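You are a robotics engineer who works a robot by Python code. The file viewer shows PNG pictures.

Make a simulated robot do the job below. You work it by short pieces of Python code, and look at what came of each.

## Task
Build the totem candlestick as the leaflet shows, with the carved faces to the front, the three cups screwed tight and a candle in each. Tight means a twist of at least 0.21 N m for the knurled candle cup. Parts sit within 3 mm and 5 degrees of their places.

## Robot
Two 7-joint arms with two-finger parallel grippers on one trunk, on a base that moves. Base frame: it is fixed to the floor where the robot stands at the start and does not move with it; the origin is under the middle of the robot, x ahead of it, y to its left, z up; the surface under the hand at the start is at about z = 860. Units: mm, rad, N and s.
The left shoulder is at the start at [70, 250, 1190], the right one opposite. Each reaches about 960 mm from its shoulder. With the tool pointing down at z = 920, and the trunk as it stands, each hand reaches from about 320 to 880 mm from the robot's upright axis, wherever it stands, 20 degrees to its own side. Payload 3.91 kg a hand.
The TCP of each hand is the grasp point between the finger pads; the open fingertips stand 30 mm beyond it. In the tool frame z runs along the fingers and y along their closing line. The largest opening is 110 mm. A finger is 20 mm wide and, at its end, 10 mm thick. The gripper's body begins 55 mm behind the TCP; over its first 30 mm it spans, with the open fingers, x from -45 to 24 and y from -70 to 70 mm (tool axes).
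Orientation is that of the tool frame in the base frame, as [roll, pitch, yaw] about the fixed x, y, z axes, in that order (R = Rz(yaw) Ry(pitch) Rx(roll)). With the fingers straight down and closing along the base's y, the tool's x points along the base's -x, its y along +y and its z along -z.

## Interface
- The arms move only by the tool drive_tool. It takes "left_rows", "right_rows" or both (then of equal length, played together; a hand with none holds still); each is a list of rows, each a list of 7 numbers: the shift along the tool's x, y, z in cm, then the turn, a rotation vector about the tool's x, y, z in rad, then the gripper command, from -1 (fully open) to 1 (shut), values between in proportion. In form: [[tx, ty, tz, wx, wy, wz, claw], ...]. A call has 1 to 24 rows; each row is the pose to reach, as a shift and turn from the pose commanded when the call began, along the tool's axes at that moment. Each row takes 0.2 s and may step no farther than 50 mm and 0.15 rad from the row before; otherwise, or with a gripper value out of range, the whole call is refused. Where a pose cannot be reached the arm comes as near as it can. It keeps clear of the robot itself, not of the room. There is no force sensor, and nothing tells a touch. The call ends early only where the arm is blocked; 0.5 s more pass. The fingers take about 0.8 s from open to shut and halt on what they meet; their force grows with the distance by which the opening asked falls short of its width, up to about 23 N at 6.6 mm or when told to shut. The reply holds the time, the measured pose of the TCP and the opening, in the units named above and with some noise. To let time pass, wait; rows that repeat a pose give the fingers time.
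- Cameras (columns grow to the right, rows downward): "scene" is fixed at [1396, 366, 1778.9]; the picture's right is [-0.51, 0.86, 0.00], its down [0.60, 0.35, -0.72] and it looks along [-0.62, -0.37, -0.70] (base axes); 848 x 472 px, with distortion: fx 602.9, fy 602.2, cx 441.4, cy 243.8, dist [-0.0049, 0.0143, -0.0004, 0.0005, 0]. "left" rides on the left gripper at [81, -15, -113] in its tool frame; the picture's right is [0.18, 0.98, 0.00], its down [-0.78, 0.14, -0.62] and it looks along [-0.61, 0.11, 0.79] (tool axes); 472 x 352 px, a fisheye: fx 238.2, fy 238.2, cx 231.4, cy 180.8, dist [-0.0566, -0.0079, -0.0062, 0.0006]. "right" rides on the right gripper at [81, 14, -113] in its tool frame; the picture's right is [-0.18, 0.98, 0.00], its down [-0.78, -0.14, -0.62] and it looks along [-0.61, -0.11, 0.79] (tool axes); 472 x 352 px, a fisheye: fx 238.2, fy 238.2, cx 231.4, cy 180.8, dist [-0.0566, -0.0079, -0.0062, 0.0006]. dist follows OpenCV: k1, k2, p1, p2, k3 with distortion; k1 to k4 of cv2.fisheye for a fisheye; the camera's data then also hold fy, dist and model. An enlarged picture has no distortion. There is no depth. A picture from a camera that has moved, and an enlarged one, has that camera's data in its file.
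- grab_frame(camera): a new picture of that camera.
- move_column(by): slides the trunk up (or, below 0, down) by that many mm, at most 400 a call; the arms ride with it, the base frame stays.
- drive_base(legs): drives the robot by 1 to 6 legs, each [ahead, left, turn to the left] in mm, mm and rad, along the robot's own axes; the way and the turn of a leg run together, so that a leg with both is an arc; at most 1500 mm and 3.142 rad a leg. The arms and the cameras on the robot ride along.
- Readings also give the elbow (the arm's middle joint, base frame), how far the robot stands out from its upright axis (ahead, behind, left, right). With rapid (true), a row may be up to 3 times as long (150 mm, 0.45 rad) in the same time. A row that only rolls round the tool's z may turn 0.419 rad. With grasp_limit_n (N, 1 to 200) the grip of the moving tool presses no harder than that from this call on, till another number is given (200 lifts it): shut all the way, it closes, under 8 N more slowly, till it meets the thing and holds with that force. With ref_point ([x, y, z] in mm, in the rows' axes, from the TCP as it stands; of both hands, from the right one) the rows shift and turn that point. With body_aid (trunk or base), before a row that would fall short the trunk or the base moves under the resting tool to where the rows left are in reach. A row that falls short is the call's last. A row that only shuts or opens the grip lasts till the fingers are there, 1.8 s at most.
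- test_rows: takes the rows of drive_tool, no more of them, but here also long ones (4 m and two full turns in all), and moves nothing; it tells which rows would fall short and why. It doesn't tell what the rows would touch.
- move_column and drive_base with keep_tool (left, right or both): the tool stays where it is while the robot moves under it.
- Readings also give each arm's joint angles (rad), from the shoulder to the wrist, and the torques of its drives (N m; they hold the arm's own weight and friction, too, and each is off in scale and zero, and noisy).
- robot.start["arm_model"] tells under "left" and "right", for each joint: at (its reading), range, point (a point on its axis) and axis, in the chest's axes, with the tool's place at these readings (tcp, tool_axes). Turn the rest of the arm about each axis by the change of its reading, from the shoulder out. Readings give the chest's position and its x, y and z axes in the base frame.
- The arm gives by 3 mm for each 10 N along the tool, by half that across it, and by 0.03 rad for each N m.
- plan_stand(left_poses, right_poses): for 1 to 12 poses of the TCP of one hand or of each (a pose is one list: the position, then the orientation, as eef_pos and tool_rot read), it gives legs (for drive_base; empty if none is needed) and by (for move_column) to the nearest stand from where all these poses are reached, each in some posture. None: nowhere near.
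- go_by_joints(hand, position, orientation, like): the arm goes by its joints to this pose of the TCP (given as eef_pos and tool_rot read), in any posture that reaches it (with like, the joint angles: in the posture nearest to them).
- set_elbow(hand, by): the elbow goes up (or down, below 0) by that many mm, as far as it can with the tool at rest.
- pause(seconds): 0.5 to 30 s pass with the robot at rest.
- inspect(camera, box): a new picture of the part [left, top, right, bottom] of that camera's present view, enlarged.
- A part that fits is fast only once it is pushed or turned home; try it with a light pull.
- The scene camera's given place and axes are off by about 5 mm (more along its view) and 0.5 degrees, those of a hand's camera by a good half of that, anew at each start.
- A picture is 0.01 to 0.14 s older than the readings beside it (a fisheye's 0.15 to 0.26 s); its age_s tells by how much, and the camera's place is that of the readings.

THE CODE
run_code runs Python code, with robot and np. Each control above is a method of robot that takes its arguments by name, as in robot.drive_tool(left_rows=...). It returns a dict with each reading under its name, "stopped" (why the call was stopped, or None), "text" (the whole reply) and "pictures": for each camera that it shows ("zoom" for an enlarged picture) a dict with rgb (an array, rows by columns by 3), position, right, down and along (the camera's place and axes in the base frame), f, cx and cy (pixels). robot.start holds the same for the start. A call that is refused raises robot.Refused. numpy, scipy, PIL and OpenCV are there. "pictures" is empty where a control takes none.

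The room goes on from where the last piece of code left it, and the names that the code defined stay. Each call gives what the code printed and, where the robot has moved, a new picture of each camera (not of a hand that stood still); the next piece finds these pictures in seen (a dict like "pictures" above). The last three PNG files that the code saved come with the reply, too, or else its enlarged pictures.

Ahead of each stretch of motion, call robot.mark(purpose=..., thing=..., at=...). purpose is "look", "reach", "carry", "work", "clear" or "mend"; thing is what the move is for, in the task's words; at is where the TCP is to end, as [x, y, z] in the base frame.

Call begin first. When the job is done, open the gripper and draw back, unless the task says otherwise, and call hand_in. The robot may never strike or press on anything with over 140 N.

Request:
begin()

```text
The code runs in /workdir/runs/start0.
time: 0.0
left_eef_pos: [548.4, 32.2, 1172.4]
left_tool_rot: [3.141, -0.002, -3.141]
left_gripper_width: 110.1
left_joint angles: [1.758, 0.367, -1.356, 1.66, -1.368, 1.831, -1.805]
left_joint torques: [23.07, 0.6, 8.5, -1.06, 0.04, 0.0, 0.01]
left_elbow: [441.2, 376.1, 1265.0]
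right_eef_pos: [400.5, -416.2, 1118.4]
right_tool_rot: [-3.141, -0.003, -3.141]
right_gripper_width: 110.0
right_joint angles: [0.899, 1.374, -0.454, 2.203, -1.398, 2.007, -2.344]
right_joint torques: [15.63, 8.95, 5.9, -0.62, 0.17, -0.08, 0.04]
right_elbow: [152.8, -638.4, 1148.2]
trunk travel left (down, up): [-625.0, 315.0]
robot x, y, heading: [-0.8, -2.4, 0.001]
stands out: [596.0, 290.0, 446.0, 723.0]
chest position: [4.7, -0.2, 1190.5]
chest axes: [[1.0, 0.0, -0.0034], [0.0, 1.0, 0.0014], [0.0034, -0.0014, 1.0]]
at 0 s; pictures: scene, right, left
```

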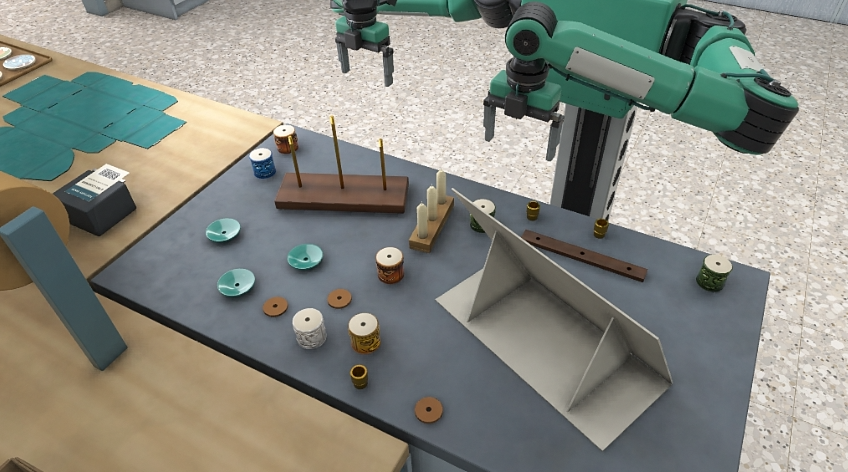

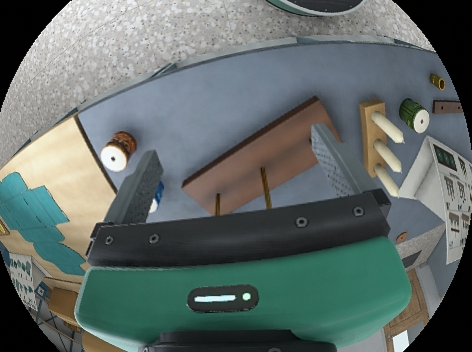

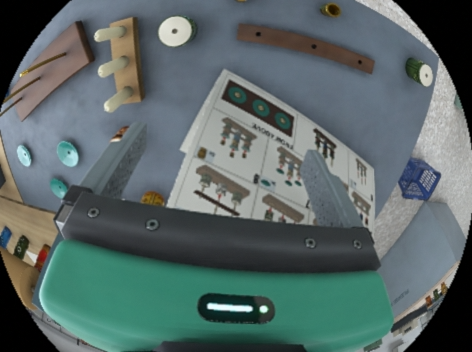

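```python
import json
from PIL import Image
print(robot.start.keys())
for k,v in robot.start['pictures'].items():
    print(k,{a:(b if a!='rgb' else b.shape) for a,b in v.items()})
print(robot.start['arm_model'])
r=robot.inspect(camera='left',box=[160,50,400,230])
print(r['text'])
z=r['pictures']['zoom']; print({a:(b if a!='rgb' else b.shape) for a,b in z.items()})
```

```text
dict_keys(['stopped', 'text', 'time', 'left_eef_pos', 'left_tool_rot', 'left_gripper_width', 'left_joint angles', 'left_joint torques', 'left_elbow', 'right_eef_pos', 'right_tool_rot', 'right_gripper_width', 'right_joint angles', 'right_joint torques', 'right_elbow', 'trunk travel left (down, up)', 'robot x, y, heading', 'stands out', 'chest position', 'chest axes', 'pictures', 'arm_model'])
scene {'position': array([1396. ,  366. , 1778.9]), 'right': array([-0.5082,  0.8612,  0.    ]), 'down': array([ 0.5986,  0.3533, -0.7189]), 'along': array([-0.6191, -0.3654, -0.6951]), 'f': 602.9, 'cx': 441.4, 'cy': 243.8, 'fy': 602.2, 'dist': array([-0.0049,  0.0143, -0.0004,  0.0005,  0.    ]), 'model': 'radial', 'age_s': 0.079, 'rgb': (472, 848, 3)}
right {'position': array([ 319.3, -401.8, 1229.8]), 'right': array([0.1779, 0.9841, 0.0015]), 'down': array([ 0.7765, -0.1413,  0.6141]), 'along': array([ 0.6044, -0.1081, -0.7892]), 'f': 238.2, 'cx': 231.4, 'cy': 180.8, 'fy': 238.2, 'dist': array([-0.0566, -0.0079, -0.0062,  0.0006]), 'model': 'fisheye', 'age_s': 0.201, 'rgb': (352, 472, 3)}
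left {'position': array([ 467.8,   16.9, 1284. ]), 'right': array([-1.782e-01,  9.840e-01,  5.000e-04]), 'down': array([0.7766, 0.1403, 0.6142]), 'along': array([ 0.6043,  0.1099, -0.7892]), 'f': 238.2, 'cx': 231.4, 'cy': 180.8, 'fy': 238.2, 'dist': array([-0.0566, -0.0079, -0.0062,  0.0006]), 'model': 'fisheye', 'age_s': 0.189, 'rgb': (352, 472, 3)}
{'left': {'at': [1.75702, 0.36722, -1.35577, 1.65946, -1.36816, 1.8312, -1.8038], 'range': [[-1.15192, 2.96706], [-0.40143, 2.56563], [-2.56563, 2.56563], [0.03491, 2.51327], [-2.86234, 2.86234], [-2.00713, 2.00713], [-3.00197, 3.00197]], 'point': [[66.0, 176.1, 0.3], [66.0, 251.7, 0.2], [176.0, 294.8, 21.3], [438.7, 377.1, 75.9], [483.8, 271.4, 110.7], [539.6, 35.0, 176.2], [539.9, 34.9, 121.2]], 'axis': [[0.0, -1.0, 0.0014], [-0.1885, 0.0014, 0.9821], [-0.9166, -0.3592, -0.1755], [0.2594, -0.2004, -0.9447], [-0.2219, 0.9397, -0.2603], [0.9729, 0.2312, 0.0051], [-0.0057, 0.0017, 1.0]], 'slides': [False, False, False, False, False, False, False], 'tcp': [540.7, 34.7, -13.8], 'tool_axes': [[-1.0, -0.0002, -0.0057], [-0.0002, 1.0, -0.0017], [0.0057, -0.0017, -1.0]]}, 'right': {'at': [0.89832, 1.3734, -0.45413, 2.20295, -1.39731, 2.00643, -2.34468], 'range': [[-1.15192, 2.96706], [-0.40143, 2.56563], [-2.56563, 2.56563], [0.03491, 2.51327], [-2.86234, 2.86234], [-2.00713, 2.00713], [-3.00197, 3.00197]], 'point': [[66.0, -172.7, 0.8], [66.0, -248.3, 0.9], [84.4, -366.0, -13.5], [145.4, -638.9, -38.4], [233.2, -576.8, 15.0], [391.9, -413.4, 121.8], [392.2, -413.5, 66.8]], 'axis': [[0.0, -1.0, 0.0014], [-0.6203, -0.0011, -0.7844], [0.1538, -0.9807, -0.1203], [-0.4191, -0.175, 0.8909], [0.631, 0.6495, 0.4244], [-0.7154, 0.6987, -0.0055], [0.0057, -0.002, -1.0]], 'slides': [False, False, False, False, False, False, False], 'tcp': [393.0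, -413.8, -68.2], 'tool_axes': [[-1.0, -0.0004, -0.0057], [-0.0003, 1.0, -0.002], [0.0057, -0.002, -1.0]]}}
1.34 times; it has an f, cx and cy of its own
{'position': array([ 467.8,   16.9, 1284. ]), 'right': array([-1.782e-01,  9.840e-01,  5.000e-04]), 'down': array([0.7766, 0.1403, 0.6142]), 'along': array([ 0.6043,  0.1099, -0.7892]), 'f': 319.8, 'cx': 114.3, 'cy': 331.5, 'age_s': 0.189, 'rgb': (472, 472, 3)}
at 0 s; pictures: 002_zoom.png
```

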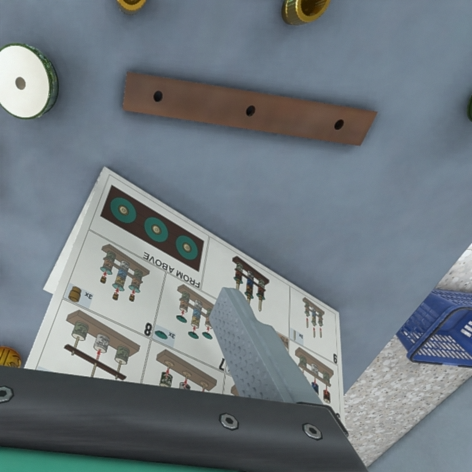

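```python
def zoom(cam,box,name=None,rot=False):
    r=robot.inspect(camera=cam,box=box)
    z=r['pictures']['zoom']
    if name:
        im=Image.fromarray(z['rgb'])
        if rot: im=im.rotate(180)
        im.save(name)
    return z
z1=zoom('scene',[230,100,480,270],'a.png')
z2=zoom('scene',[190,200,460,440],'b.png')
z3=zoom('scene',[440,170,760,320],'c.png')
print(z1['rgb'].shape,z1['f'])
```

```text
(475, 848, 3) 1683.0
at 0 s; pictures: a.png, b.png, c.png
```

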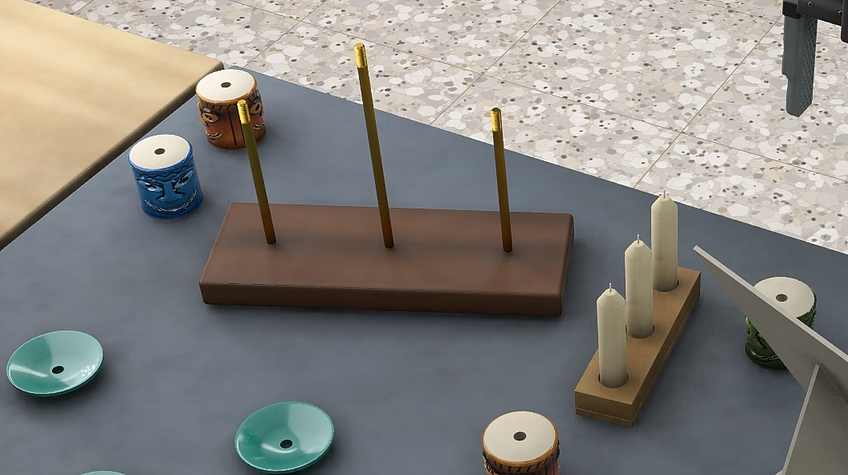

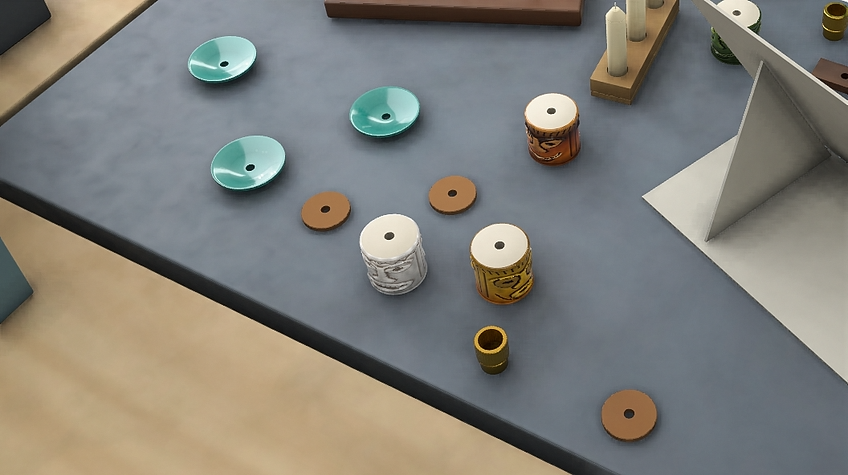

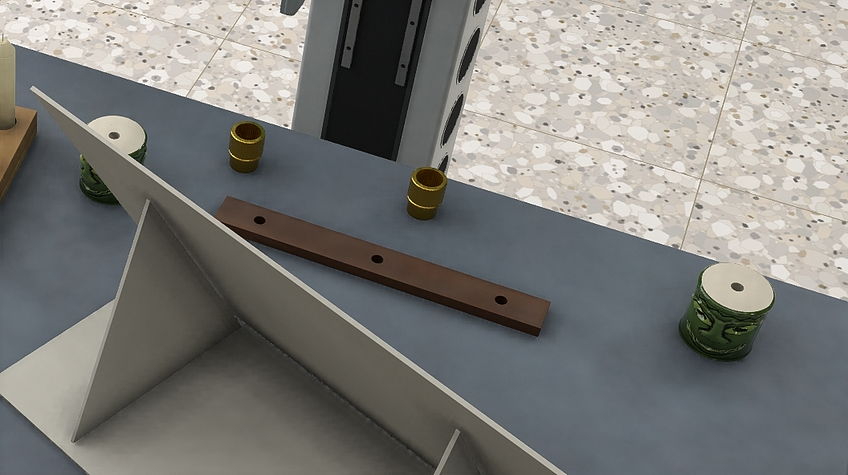

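```python
z1=zoom('left',[185,90,275,180],'a.png',True)
z2=zoom('left',[180,140,270,230],'b.png',True)
z3=zoom('left',[290,110,390,230],'c.png',True)
print(z1['rgb'].shape,z1['f'])
```

```text
(472, 472, 3) 1156.7
at 0 s; pictures: a.png, b.png, c.png
```

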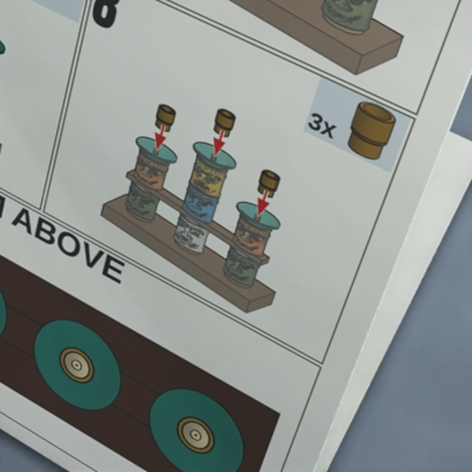

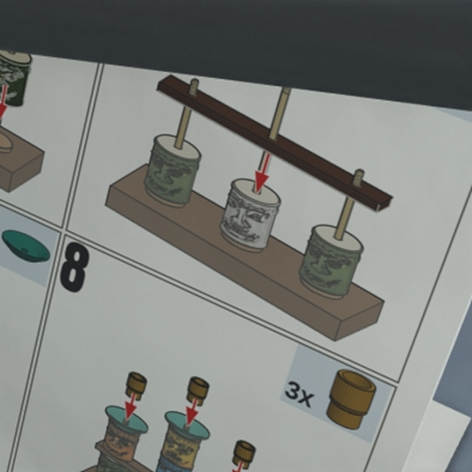

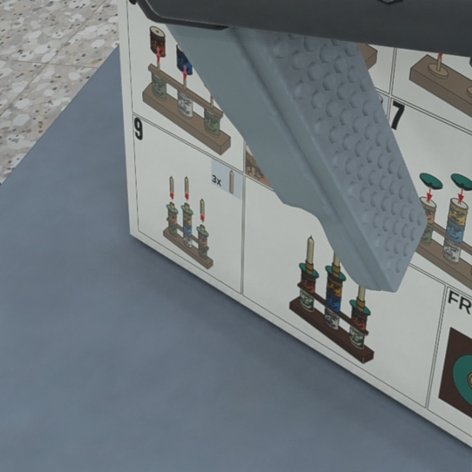

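```python
import cv2
from scipy.spatial.transform import Rotation as Rot
def ray(p,u,v):
    f=p['f']; fy=p.get('fy',f); m=p.get('model')
    K=np.array([[f,0,p['cx']],[0,fy,p['cy']],[0,0,1.]])
    pt=np.array([[[u,v]]],float)
    if m=='fisheye': x,y=cv2.fisheye.undistortPoints(pt,K,np.array(p['dist']))[0,0]
    elif m=='radial': x,y=cv2.undistortPoints(pt,K,np.array(p['dist']))[0,0]
    else: x,y=(u-p['cx'])/f,(v-p['cy'])/fy
    d=x*np.array(p['right'])+y*np.array(p['down'])+np.array(p['along'])
    return np.array(p['position'],float),d/np.linalg.norm(d)
def onz(p,u,v,z):
    o,d=ray(p,u,v); return o+d*(z-o[2])/d[2]
def proj(p,X):
    X=np.atleast_2d(np.array(X,float))-p['position']
    c=np.stack([X@p['right'],X@p['down'],X@p['along']],1)
    f=p['f']; fy=p.get('fy',f); m=p.get('model')
    K=np.array([[f,0,p['cx']],[0,fy,p['cy']],[0,0,1.]])
    if m=='fisheye':
        r=np.hypot(c[:,0],c[:,1]); th=np.arctan2(r,c[:,2]); k=p['dist']
        td=th*(1+k[0]*th**2+k[1]*th**4+k[2]*th**6+k[3]*th**8)
        uv=np.stack([f*td*c[:,0]/r+p['cx'],fy*td*c[:,1]/r+p['cy']],1)
    elif m=='radial':
        uv=cv2.projectPoints(c,np.zeros(3),np.zeros(3),K,np.array(p['dist']))[0][:,0]
    else: uv=np.stack([f*c[:,0]/c[:,2]+p['cx'],fy*c[:,1]/c[:,2]+p['cy']],1)
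    return uv if len(uv)>1 else uv[0]
def tri(*obs):
    A=np.zeros((3,3));b=np.zeros(3);rs=[]
    for p,u,v in obs:
        o,d=ray(p,u,v);M=np.eye(3)-np.outer(d,d);A+=M;b+=M@o;rs.append((o,d))
    X=np.linalg.solve(A,b)
    return X,[float(np.linalg.norm(np.cross(X-o,d))) for o,d in rs]
np.set_printoptions(precision=1,suppress=True)
S0=robot.start['pictures']['scene'];L0=robot.start['pictures']['left'];R0=robot.start['pictures']['right']
for n,(u,v,z) in dict(blue=(261,154,905),brownA=(284,131,905),brownB=(389,254,905),white=(309,320,905),yellow=(364,324,905),greenA=(483,207,905),greenB=(716,261,905),
  d1=(223,232,865),d2=(305,259,865),d3=(236,285,865),w1=(275,306,864),w2=(339,298,864),w3=(428,409,864),cupA=(533,205,888),cupB=(601,222,888),cupC=(359,371,888),
  bar1=(538,240,870),bar2=(582,254,870),bar3=(628,269,870),rod1=(299,186,882),rod2=(342,187,882),rod3=(384,189,882),
  sA=(436,300,860),sB=(602,448,860),sC=(671,383,860),t1=(91,281,860),t2=(281,123,860),t3=(769,271,860)).items():
    print(n,onz(S0,u,v,z))
print(tri((S0,452,189),(L0,179,150)))
print(onz(L0,223,68,860),onz(L0,374,168,860))
print(tri((S0,483,207),(L0,175,31),(R0,421,121)))
print(tri((S0,716,261),(L0,426,75)))
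print(tri((S0,284,131),(R0,114,158)))
```

```text
blue [ 569.2 -638.9  905. ]
brownA [ 462.7 -657.9  905. ]
brownB [ 698.2 -170.6  905. ]
white [ 916.2 -200.8  905. ]
yellow [ 872.2 -108.   905. ]
greenA [469.  -73.6 905. ]
greenB [378.4 411.  905. ]
d1 [ 796.8 -552.6  865. ]
d2 [ 769.5 -340.5  865. ]
d3 [ 899.  -413.5  865. ]
w1 [ 900.4 -307.9  864. ]
w2 [ 819.5 -211.9  864. ]
w3 [941.4  71.2 864. ]
cupA [386.9  12.6 888. ]
cupB [363.7 166.  888. ]
cupC [951.  -63.7 888. ]
bar1 [469.   63.7 870. ]
bar2 [461.2 162.2 870. ]
bar3 [454.4 260.6 870. ]
rod1 [ 598.8 -497.6  882. ]
rod2 [ 549.9 -407.2  882. ]
rod3 [ 505.5 -317.1  882. ]
sA [722.5 -44.1 860. ]
sB [856.4 350.2 860. ]
sC [676.8 413.2 860. ]
t1 [1040.2 -683.2  860. ]
t2 [ 388.6 -744.3  860. ]
t3 [299.9 515.4 860. ]
(array([ 618.4,  -42. , 1059.8]), [26.06009902630006, 26.060099026300147])
[546.8  16.4 860. ] [688.  423.4 860. ]
(array([482.8, -67. , 916.8]), [0.9012783033683852, 0.9473186243548, 0.726533301741581])
(array([404. , 409. , 924.9]), [1.8253532821538652, 1.82535328215373])
(array([ 476.7, -638.7,  916.3]), [3.9736183527475557, 3.973618352747529])
at 0 s; pictures: none, as the robot has not moved
```

```python
z1=zoom('right',[60,0,420,130],'a.png')
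z2=zoom('right',[170,85,350,225],'b.png')
z3=zoom('scene',[330,380,560,472],'c.png')
o,d=ray(S0,452,189); a=np.array([543,19.]);b=np.array([722,-44.]);n=np.array([(b-a)[1],-(b-a)[0]])
t=((a-o[:2])@n)/(d[:2]@n);print(o+t*d)
o,d=ray(S0,660,338); a=np.array([677,413.]);t=((a-o[:2])@n)/(d[:2]@n);print(o+t*d)
print(onz(R0,313,16,250),onz(R0,313,16,100))
```

```text
[ 686.5  -31.5 1124.3]
[ 805.5  367.8 1106.9]
[292.  -57.5 250. ] [287.8  -4.8 100. ]
at 0 s; pictures: a.png, b.png, c.png
```

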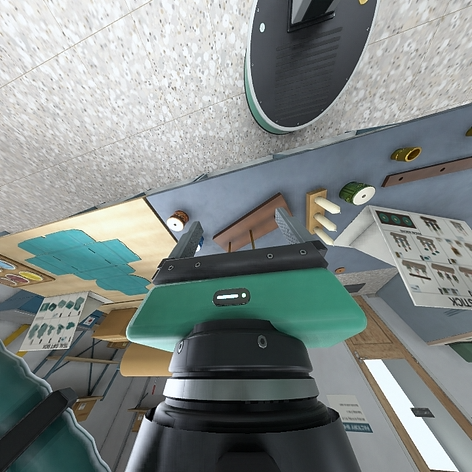

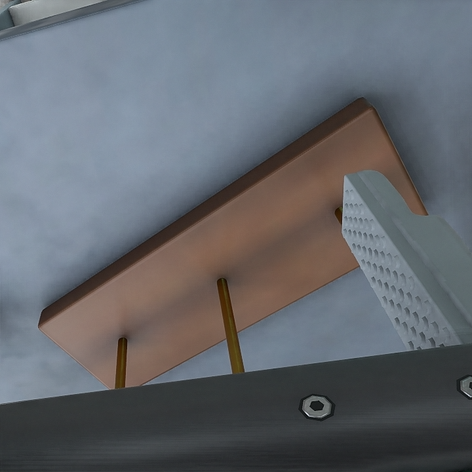

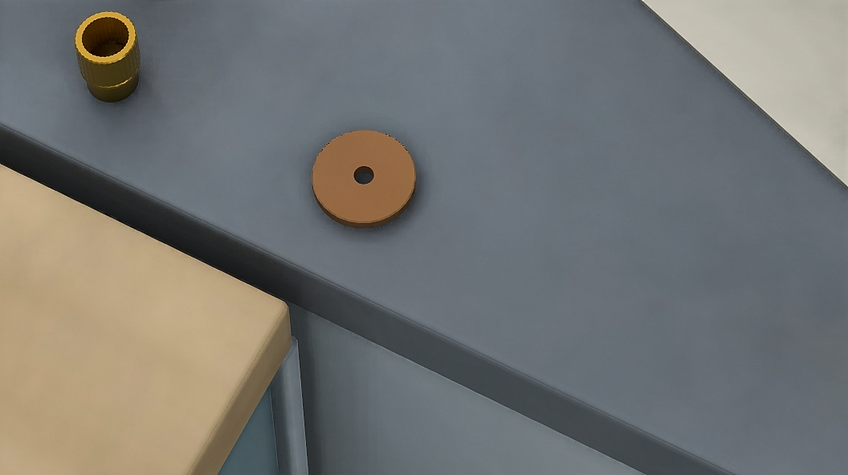

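```python
z1=zoom('right',[390,130,472,240],'a.png',True)
z2=zoom('right',[120,20,200,100],'b.png')
z3=zoom('right',[270,10,350,90],'c.png')
```

```text
at 0 s; pictures: a.png, b.png, c.png
```

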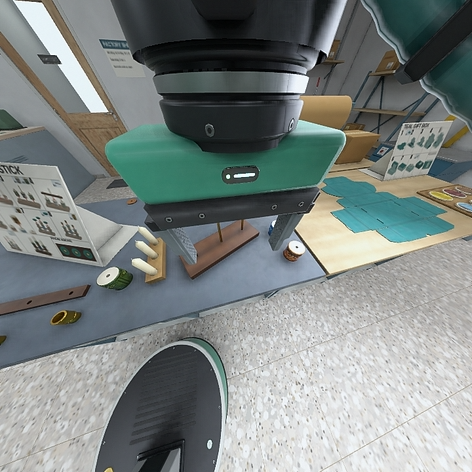

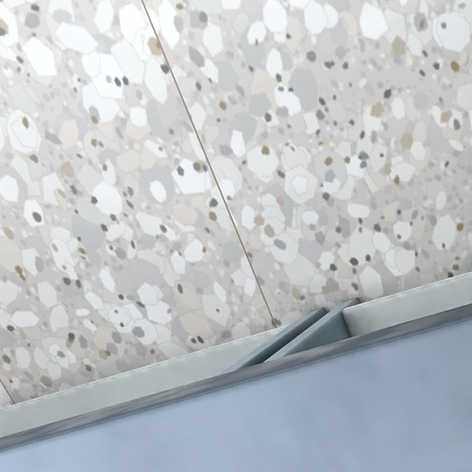

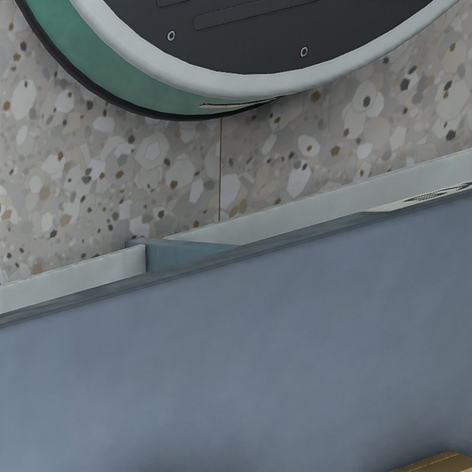

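```python
from scipy.spatial.transform import Slerp
def RPY(r): return Rot.from_euler('xyz',r).as_matrix()
def toRPY(R): return Rot.from_matrix(R).as_euler('xyz')
RD=np.diag([-1.,1,-1])
def Rz(a): return Rot.from_euler('z',a,degrees=True).as_matrix()
def Ry(a): return Rot.from_euler('y',a,degrees=True).as_matrix()
def Rx(a): return Rot.from_euler('x',a,degrees=True).as_matrix()
def ori(yaw=0,tilt=0,roll=0):
    # fingers down, leaned forward by tilt towards heading yaw, then rolled about own z
    return Rz(yaw)@Ry(-tilt)@RD@Rz(roll)
st=robot.start
last=dict(st)
cmd={h:dict(p=np.array(st[h+'_eef_pos'],float),R=RPY(st[h+'_tool_rot']),g=-1.) for h in('left','right')}
def meas(h,r=None):
    r=r or last
    return np.array(r[h+'_eef_pos'],float),RPY(r[h+'_tool_rot'])
def sync(h):
    cmd[h]['p'],cmd[h]['R']=meas(h)
def gw(w): return float(np.clip(1-2*w/110.,-1,1))
def row(h,p,R,g):
    c=cmd[h]
    return [*(c['R'].T@(np.array(p,float)-c['p'])/10),*Rot.from_matrix(c['R'].T@R).as_rotvec(),float(g)]
def test(h,poses):
    rows=[[float(x) for x in row(h,p,R,cmd[h]['g'])] for p,R in poses]
    r=robot.test_rows(**{h+'_rows':rows}); return r['text']
print(tri((S0,428,409),(R0,402,237)))
print(test('left',[((500,250,1230),ori(-19,35))]))
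print(robot.plan_stand(right_poses=[[941,71,885,*toRPY(ori(0,0))]]))
```

```text
(array([940.9,  73.5, 865.9]), [2.240295478720446, 2.2402954787206615])
every row is in reach
{'stopped': None, 'text': 'legs: [[75.0, 75.0, 0.0], [0.0, 0.0, 1.047]]\nby: -100.0', 'legs': [[75.0, 75.0, 0.0], [0.0, 0.0, 1.047]], 'by': -100.0, 'pictures': {}}
at 0 s; pictures: scene
```

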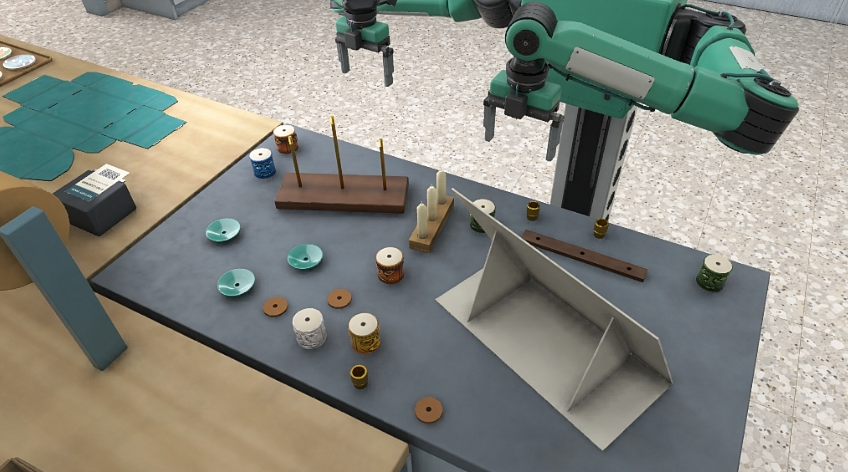

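```python
def slerp(R0,R1,t): return R0@Rot.from_rotvec(Rot.from_matrix(R0.T@R1).as_rotvec()*t).as_matrix()
def plan(h,via,v=45,w=0.14,blend=40,endv=None,n=None,start=None):
    """via: list of (p,R,g[,vmax]); returns list of (p,R,g) rows on a rounded path"""
    c=start or cmd[h]
    pts=[(c['p'],c['R'],c['g'],v)]
    for q in via:
        pr=pts[-1]
        pts.append((pr[0] if q[0] is None else np.array(q[0],float),pr[1] if q[1] is None else q[1],pr[2] if len(q)<3 or q[2] is None else q[2],q[3] if len(q)>3 else v))
    N=len(pts)-1
    Ls=[max(np.linalg.norm(pts[i+1][0]-pts[i][0]),1e-6) for i in range(N)]
    def lin(i,t):
        a,b=pts[i],pts[i+1]
        return (a[0]+(b[0]-a[0])*t,slerp(a[1],b[1],t),a[2]+(b[2]-a[2])*t,b[3])
    bl=blend if hasattr(blend,'__len__') else [blend]*max(N-1,0)
    D=[]
    t0=0
    for i in range(N):
        if i<N-1:
            d=min(bl[i],0.45*Ls[i],0.45*Ls[i+1]); t1=1-d/Ls[i]; t2=d/Ls[i+1]
        else: t1=1
        for t in np.linspace(t0,t1,60): D.append(lin(i,t))
        if i<N-1:
            for s in np.linspace(0,1,30)[1:-1]:
                A=lin(i,t1+(1-t1)*s);B=lin(i+1,t2*s)
                D.append((A[0]+(B[0]-A[0])*s,slerp(A[1],B[1],s),A[2]+(B[2]-A[2])*s,A[3]+(B[3]-A[3])*s))
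            t0=t2
    T=[0]
    for a,b in zip(D[:-1],D[1:]):
        dp=np.linalg.norm(b[0]-a[0]);dr=np.linalg.norm(Rot.from_matrix(a[1].T@b[1]).as_rotvec())
        T.append(T[-1]+max(dp/b[3],dr/w,1e-9))
    T=np.array(T);tot=T[-1]
    m=n or max(1,int(np.ceil(tot+(1.0 if tot>1.0 else 0))))
    # first and last row at half pace
    wts=np.ones(m)
    if m>=3: wts[0]=wts[-1]=0.5
    ts=np.cumsum(wts)/wts.sum()*tot
    out=[]
    for t in ts:
        j=min(np.searchsorted(T,t-1e-9),len(D)-1);j=max(j,1)
        s=np.clip((t-T[j-1])/(T[j]-T[j-1]),0,1);a,b=D[j-1],D[j]
        out.append((a[0]+(b[0]-a[0])*s,slerp(a[1],b[1],s),a[2]+(b[2]-a[2])*s))
    out[-1]=pts[-1][:3]
    return out
def show(r,hs=('left','right')):
    for h in hs:
        p,R=meas(h,r);c=cmd[h]
        print(h,'p',p,'err',p-c['p'],'rot err deg',np.degrees(Rot.from_matrix(R@c['R'].T).as_rotvec()),'w',r[h+'_gripper_width'],'q',[round(x,2) for x in r[h+'_joint angles']],'elb',r[h+'_elbow'])
    print('t',r['time'],'stopped',r['stopped'])
def play(left=None,right=None,quiet=False,**kw):
    global last
    P={h:list(x) for h,x in(('left',left),('right',right)) if x}
    n=max(len(x) for x in P.values())
    for h in P: P[h]+= [P[h][-1]]*(n-len(P[h]))
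    k=int(np.ceil(n/24));sz=int(np.ceil(n/k))
    for i in range(0,n,sz):
        a={h+'_rows':[[float(x) for x in row(h,*q)] for q in P[h][i:i+sz]] for h in P}
        r=robot.drive_tool(**a,**kw);last=r
        for h in P:
            q=P[h][i:i+sz][-1];cmd[h]=dict(p=np.array(q[0],float),R=q[1],g=q[2])
        if r['stopped']:
            print('STOPPED',r['text']);break
    if not quiet: show(r,tuple(P))
    return r
def check(h,rows):
    idx=np.unique(np.linspace(0,len(rows)-1,min(24,len(rows))).round().astype(int))
    return robot.test_rows(**{h+'_rows':[[float(x) for x in row(h,*rows[i])] for i in idx]})['text']
def mark(purpose,thing,at): robot.mark(purpose=purpose,thing=thing,at=[float(x) for x in at])
rows=plan('left',[((490,255,1185),ori(-19,37))])
print(len(rows),check('left',rows))
mark('look','leaflet',(490,255,1185))
r=play(left=rows);print(r['text'])
```

```text
7 every row is in reach
left p [ 488.4  256.1 1186.9] err [-1.6  1.1  1.9] rot err deg [ 0.1 -0.3  0.2] w 110.1 q [1.73, 1.19, -1.23, 2.32, -1.67, 1.44, -2.31] elb [233.2, 613.4, 1223.4]
t 2.6 stopped None
time: 2.6
left_eef_pos: [488.4, 256.1, 1186.9]
left_tool_rot: [3.137, 0.65, 2.81]
left_gripper_width: 110.1
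left_joint angles: [1.733, 1.187, -1.234, 2.321, -1.672, 1.44, -2.314]
left_joint torques: [12.69, -2.47, 7.55, -3.06, -0.55, -0.24, 0.23]
left_elbow: [233.2, 613.4, 1223.4]
right_eef_pos: [402.0, -416.3, 1118.7]
right_tool_rot: [3.14, -0.003, -3.141]
right_gripper_width: 110.0
right_joint angles: [0.904, 1.368, -0.454, 2.197, -1.395, 2.014, -2.344]
right_joint torques: [14.86, 8.92, 5.76, -0.63, 0.19, -0.06, 0.04]
right_elbow: [152.1, -638.3, 1143.8]
left joints allow a turn about the tool's z of: [0.698, -5.236]
trunk travel left (down, up): [-625.0, 315.0]
robot x, y, heading: [-0.8, -2.4, 0.001]
stands out: [534.0, 290.0, 688.0, 721.0]
chest position: [3.4, 0.6, 1188.1]
chest axes: [[1.0, 0.0001, -0.0025], [-0.0001, 1.0, 0.0003], [0.0025, -0.0003, 1.0]]
at 3 s; pictures: scene, left
```

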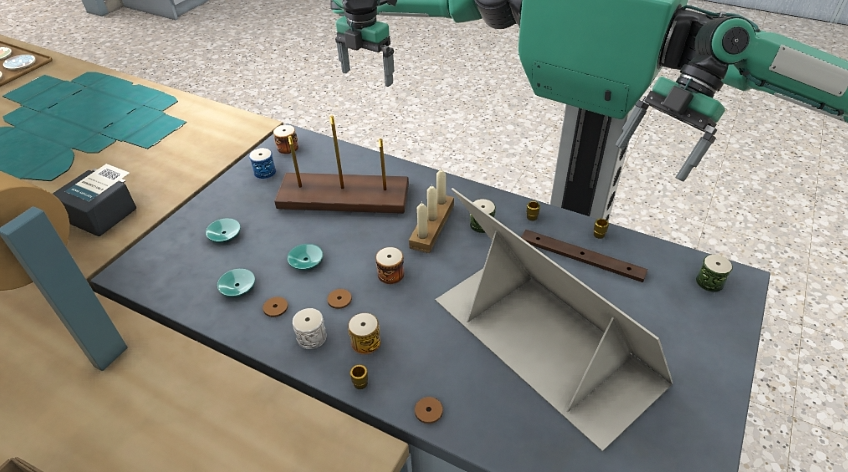

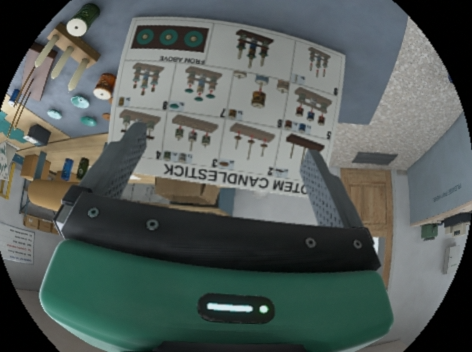

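```python
L1=seen['left'];S1=seen['scene']
Z=[]
for v in (10,55,100,140):
    for u in (100,150,200,250,295):
        Z.append(zoom('left',[u,v,u+62,v+62]))
print([round(z['f']) for z in Z])
A=onz(L1,133,17,860);B=onz(L1,345,54,860);print(A,B)
ex=(A-B);W=np.linalg.norm(ex);ex/=W
top=np.array([686.5,-31.5,1124.3]);ey=top-A;ey-=ex*(ey@ex);print(W,np.linalg.norm(ey));ey/=np.linalg.norm(ey)
def mosaic(Z,O,ex,ey,w,h,s):
    xs,ys=np.meshgrid(np.arange(int(w*s))/s,np.arange(int(h*s))/s)
    P=(O+xs[...,None]*ex+ys[...,None]*ey).reshape(-1,3)
    out=np.zeros((*xs.shape,3),np.float32);ws=np.zeros(xs.shape,np.float32)
    for z in Z:
        uv=proj(z,P).reshape(*xs.shape,2).astype(np.float32)
        H_,W_=z['rgb'].shape[:2]
        wt=np.clip(np.minimum(np.minimum(uv[...,0],W_-1-uv[...,0]),np.minimum(uv[...,1],H_-1-uv[...,1])),0,40)**2
        out+=cv2.remap(z['rgb'],uv[...,0],uv[...,1],cv2.INTER_CUBIC)*wt[...,None];ws+=wt
    return np.clip(out/np.maximum(ws,1e-6)[...,None],0,255).astype(np.uint8)
M=mosaic(Z,B+ey*310-ex*10,ex,-ey,440,320,4.5)
M=np.clip(M*1.35,0,255).astype(np.uint8)
Image.fromarray(M).save('leaf.png');print(M.shape)
```

```text
[749, 963, 1099, 966, 778, 1105, 1327, 1451, 1330, 1150, 1286, 1598, 1693, 1601, 1330, 1395, 1679, 1761, 1682, 1438]
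[547.   17.3 860. ] [685.7 418.4 860. ]
424.45521570802197 302.78415577393827
(1440, 1980, 3)
at 3 s; pictures: leaf.png
```

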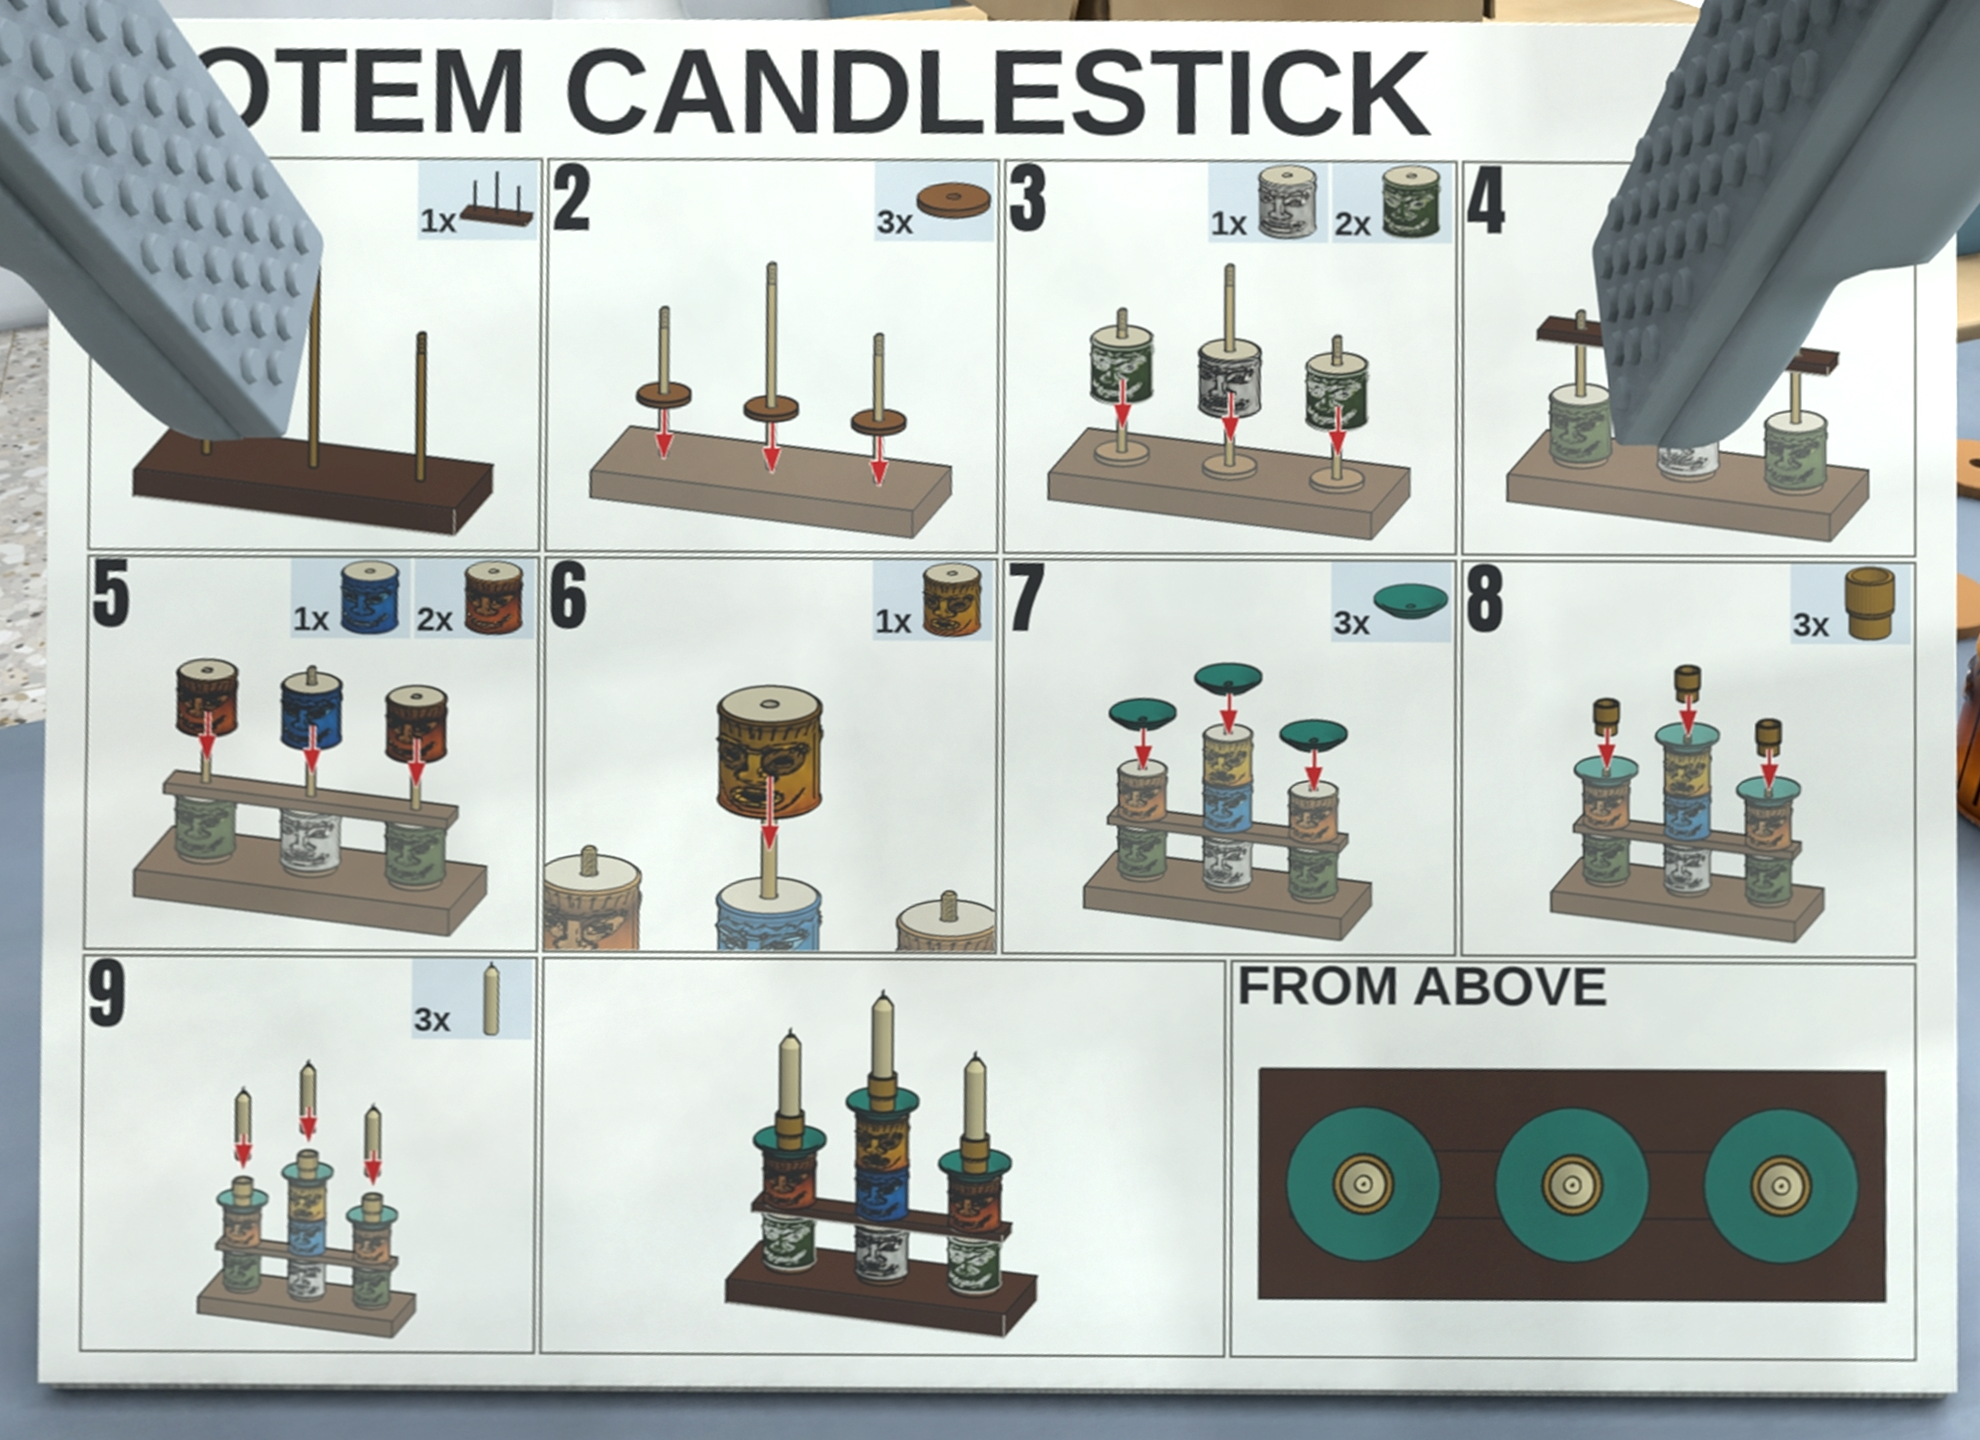

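```python
def zat(cam,pic,X,half=20):
    u,v=proj(pic,X)
    H_,W_=pic['rgb'].shape[:2]
    u=float(np.clip(u,half,W_-half));v=float(np.clip(v,half,H_-half))
    return zoom(cam,[int(round(u-half)),int(round(v-half)),int(round(u+half)),int(round(v+half))])
def crop(z,X,mm=90,px=450):
    u,v=proj(z,X);d=(np.array(X)-z['position'])@z['along'];h=mm/2*z['f']/d
    s=px/(2*h);A=np.array([[s,0,px/2-s*u],[0,s,px/2-s*v]])
    q=dict(z);q['rgb']=cv2.warpAffine(z['rgb'],A,(px,px),flags=cv2.INTER_CUBIC)
    q['f']=z['f']*s;q['cx']=z['cx']*s+A[0,2];q['cy']=z['cy']*s+A[1,2]
    return q
def sheet(ims,name,cols=4):
    ims=[i['rgb'] if isinstance(i,dict) else i for i in ims]
    h=max(i.shape[0] for i in ims);w=max(i.shape[1] for i in ims)
    rws=int(np.ceil(len(ims)/cols));out=np.zeros((rws*h,cols*w,3),np.uint8)
    for k,i in enumerate(ims): out[k//cols*h:k//cols*h+i.shape[0],k%cols*w:k%cols*w+i.shape[1]]=i
    Image.fromarray(out).save(name)
P0={}
for n,(u,v,z) in dict(blue=(261,154,917),brownA=(284,131,917),brownB=(389,254,917),white=(309,320,917),yellow=(364,324,917),greenA=(483,207,917),greenB=(716,261,917),
  d1=(223,232,865),d2=(305,259,865),d3=(236,285,865),w1=(275,306,866),w2=(339,298,866),w3=(428,409,866),cupA=(533,205,898),cupB=(601,222,898),cupC=(359,371,898)).items():
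    P0[n]=onz(S0,u,v,z)
ZS={}
for n,p in P0.items():
    c=np.array([p[0],p[1],(p[2]+860)/2]);ZS[n]=crop(zat('scene',S1,c,35),c,100)
print(ZS[n]['f'])
sheet([ZS[n] for n in list(P0)[:8]],'a.png');sheet([ZS[n] for n in list(P0)[8:]],'b.png')
print(P0)
```

```text
4739.138098030522
{'blue': array([ 580.5, -625.1,  917. ]), 'brownA': array([ 475.5, -643.8,  917. ]), 'brownB': array([ 707.8, -163.2,  917. ]), 'white': array([ 922.8, -193.1,  917. ]), 'yellow': array([ 879.4, -101.5,  917. ]), 'greenA': array([481.7, -67.6, 917. ]), 'greenB': array([392.4, 410.4, 917. ]), 'd1': array([ 796.8, -552.6,  865. ]), 'd2': array([ 769.5, -340.5,  865. ]), 'd3': array([ 899. , -413.5,  865. ]), 'w1': array([ 901.4, -306.4,  866. ]), 'w2': array([ 820.7, -210.6,  866. ]), 'w3': array([942.4,  71.8, 866. ]), 'cupA': array([398.2,  16.6, 898. ]), 'cupB': array([375.3, 168.2, 898. ]), 'cupC': array([956. , -58.8, 898. ])}
at 3 s; pictures: a.png, b.png
```

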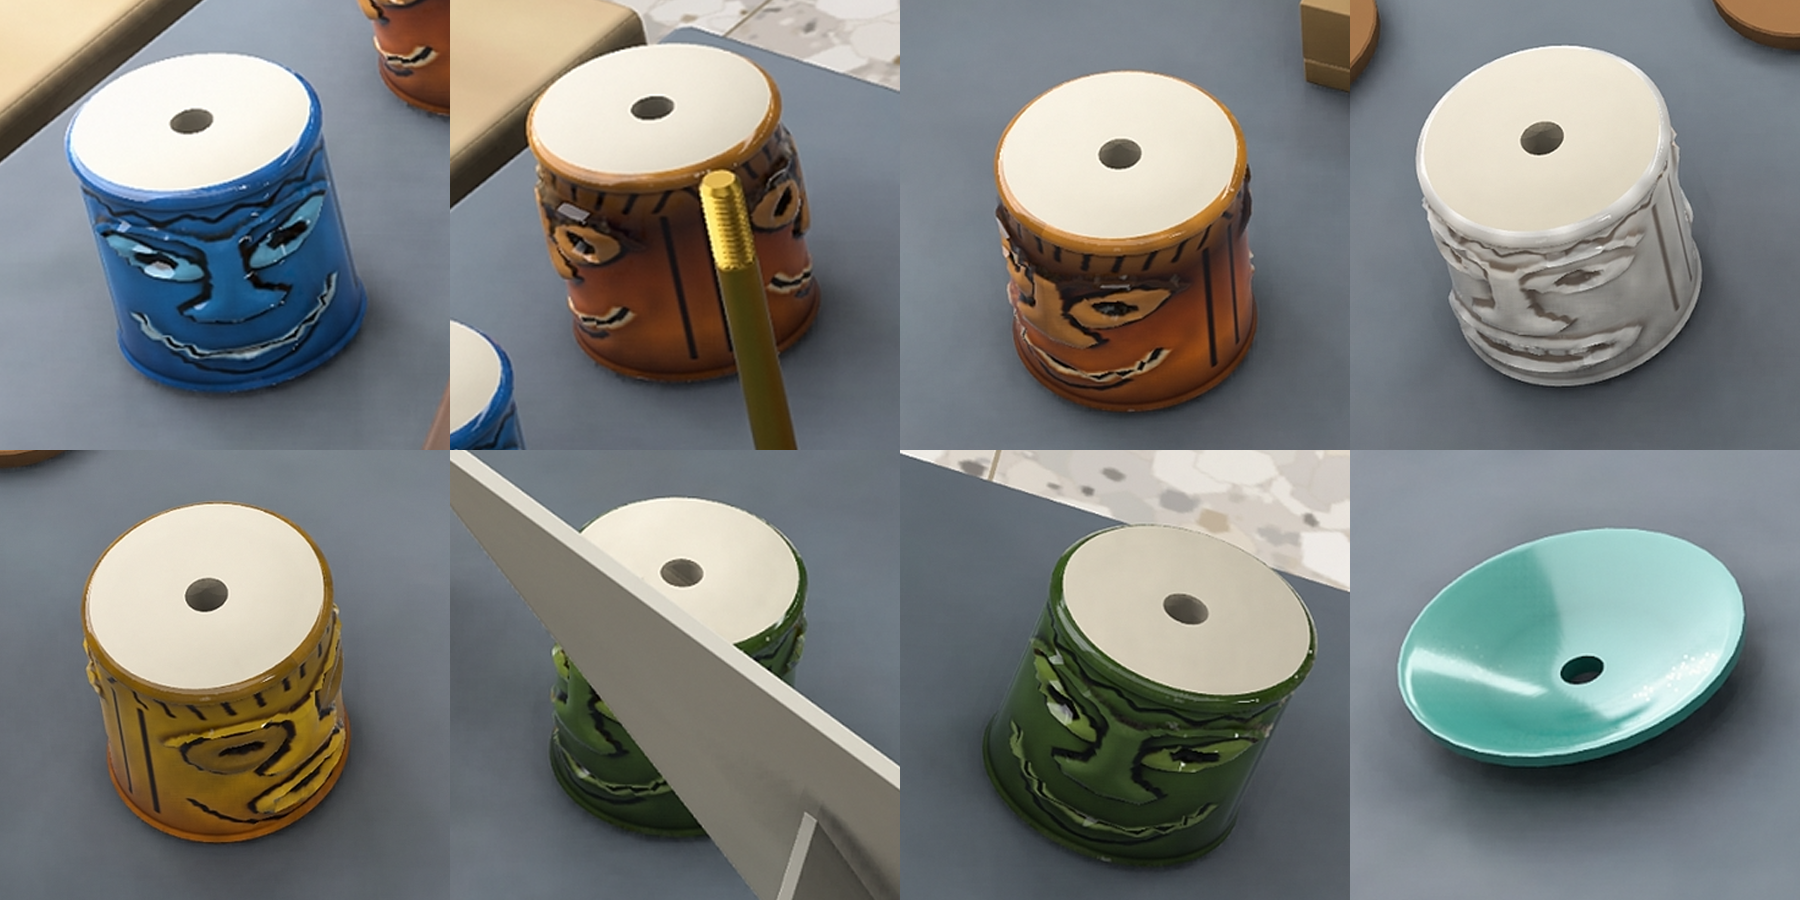

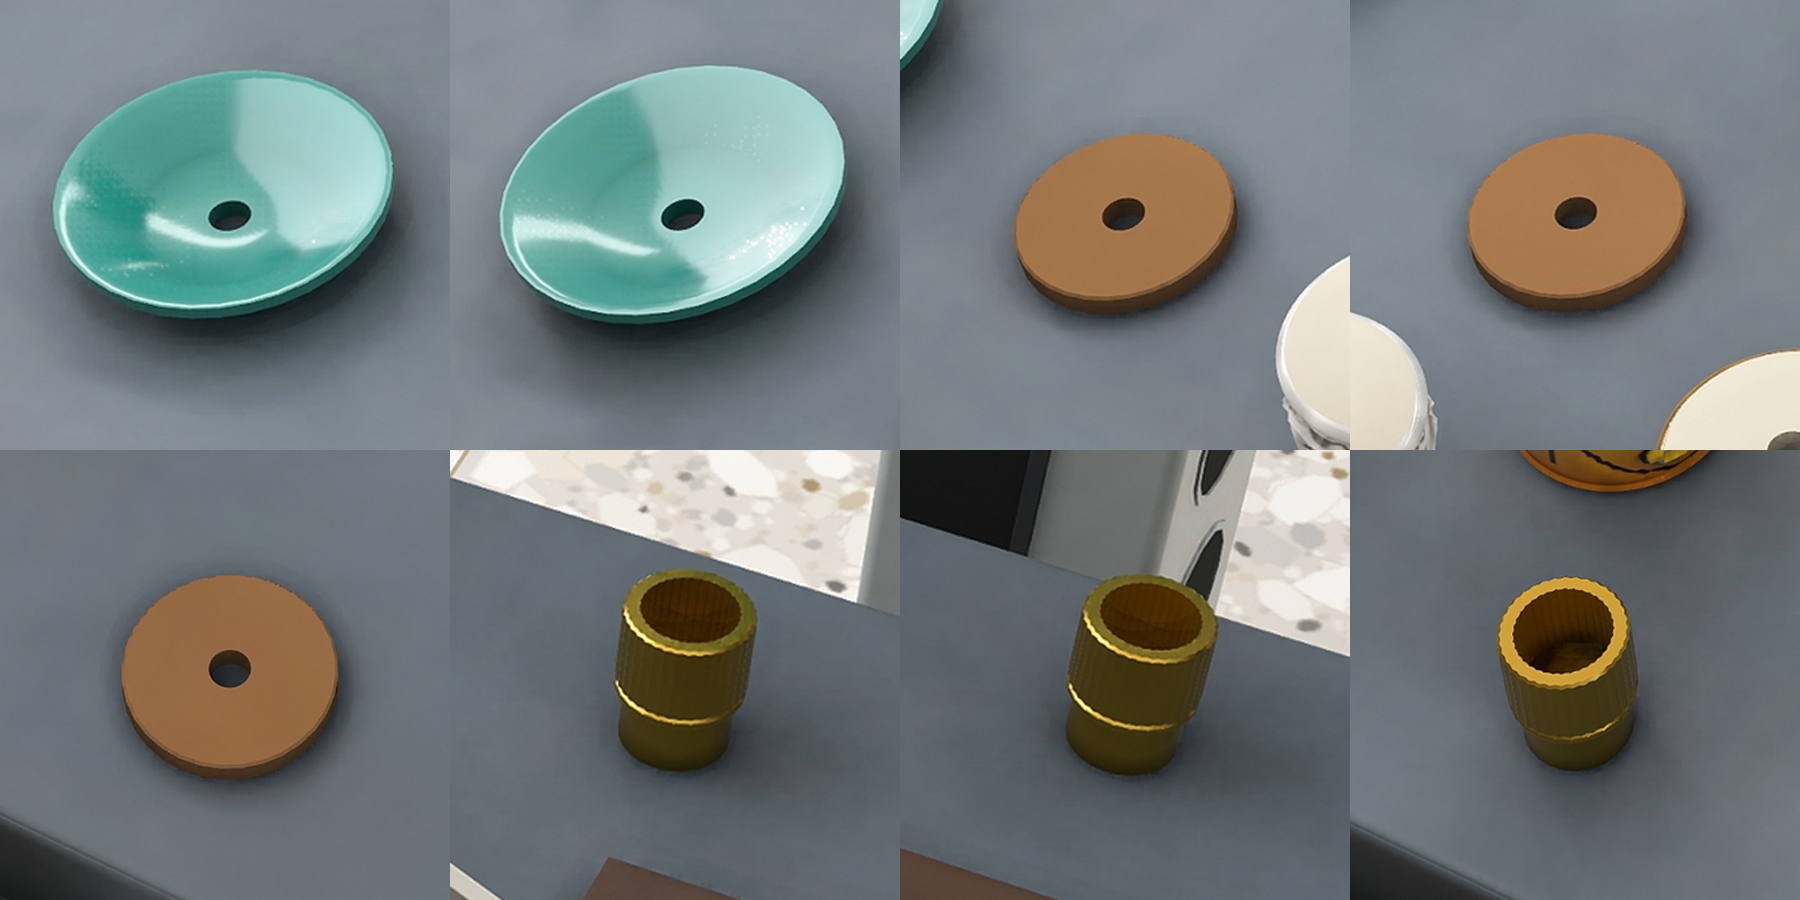

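```python
pR,RR=meas('right');pL,RL=meas('left')
a=crop(zat('scene',S1,pR+[0,0,60],70),pR+[0,0,60],300,700)
b=crop(zat('scene',S1,pL-RL[:,2]*60,75),pL-RL[:,2]*60,300,700)
sheet([a,b],'a.png',2)
# reading noise at rest
ps=[]
for i in range(3):
    r=robot.grab_frame(camera='right');print(r['text'],r['pictures']['right']['position'],r['pictures']['right']['along']*1000)
R1=r['pictures']['right']
print(r.keys())
c=[crop(zat('right',R1,P0[n]-[0,0,28],30),P0[n]-[0,0,28],100) for n in('brownA','blue','greenA')]+[crop(zat('left',L1,P0[n]-[0,0,28],22),P0[n]-[0,0,28],130) for n in('greenA','brownB','blue','brownA')]
sheet(c,'b.png')
```

```text
taken [ 320.4 -400.5 1231.7] [ 603.9 -108.1 -789.7]
taken [ 320.4 -400.5 1231.7] [ 603.9 -108.1 -789.7]
taken [ 320.4 -400.5 1231.7] [ 603.9 -108.1 -789.7]
dict_keys(['stopped', 'text', 'taken', 'pictures'])
at 3 s; pictures: a.png, b.png
```

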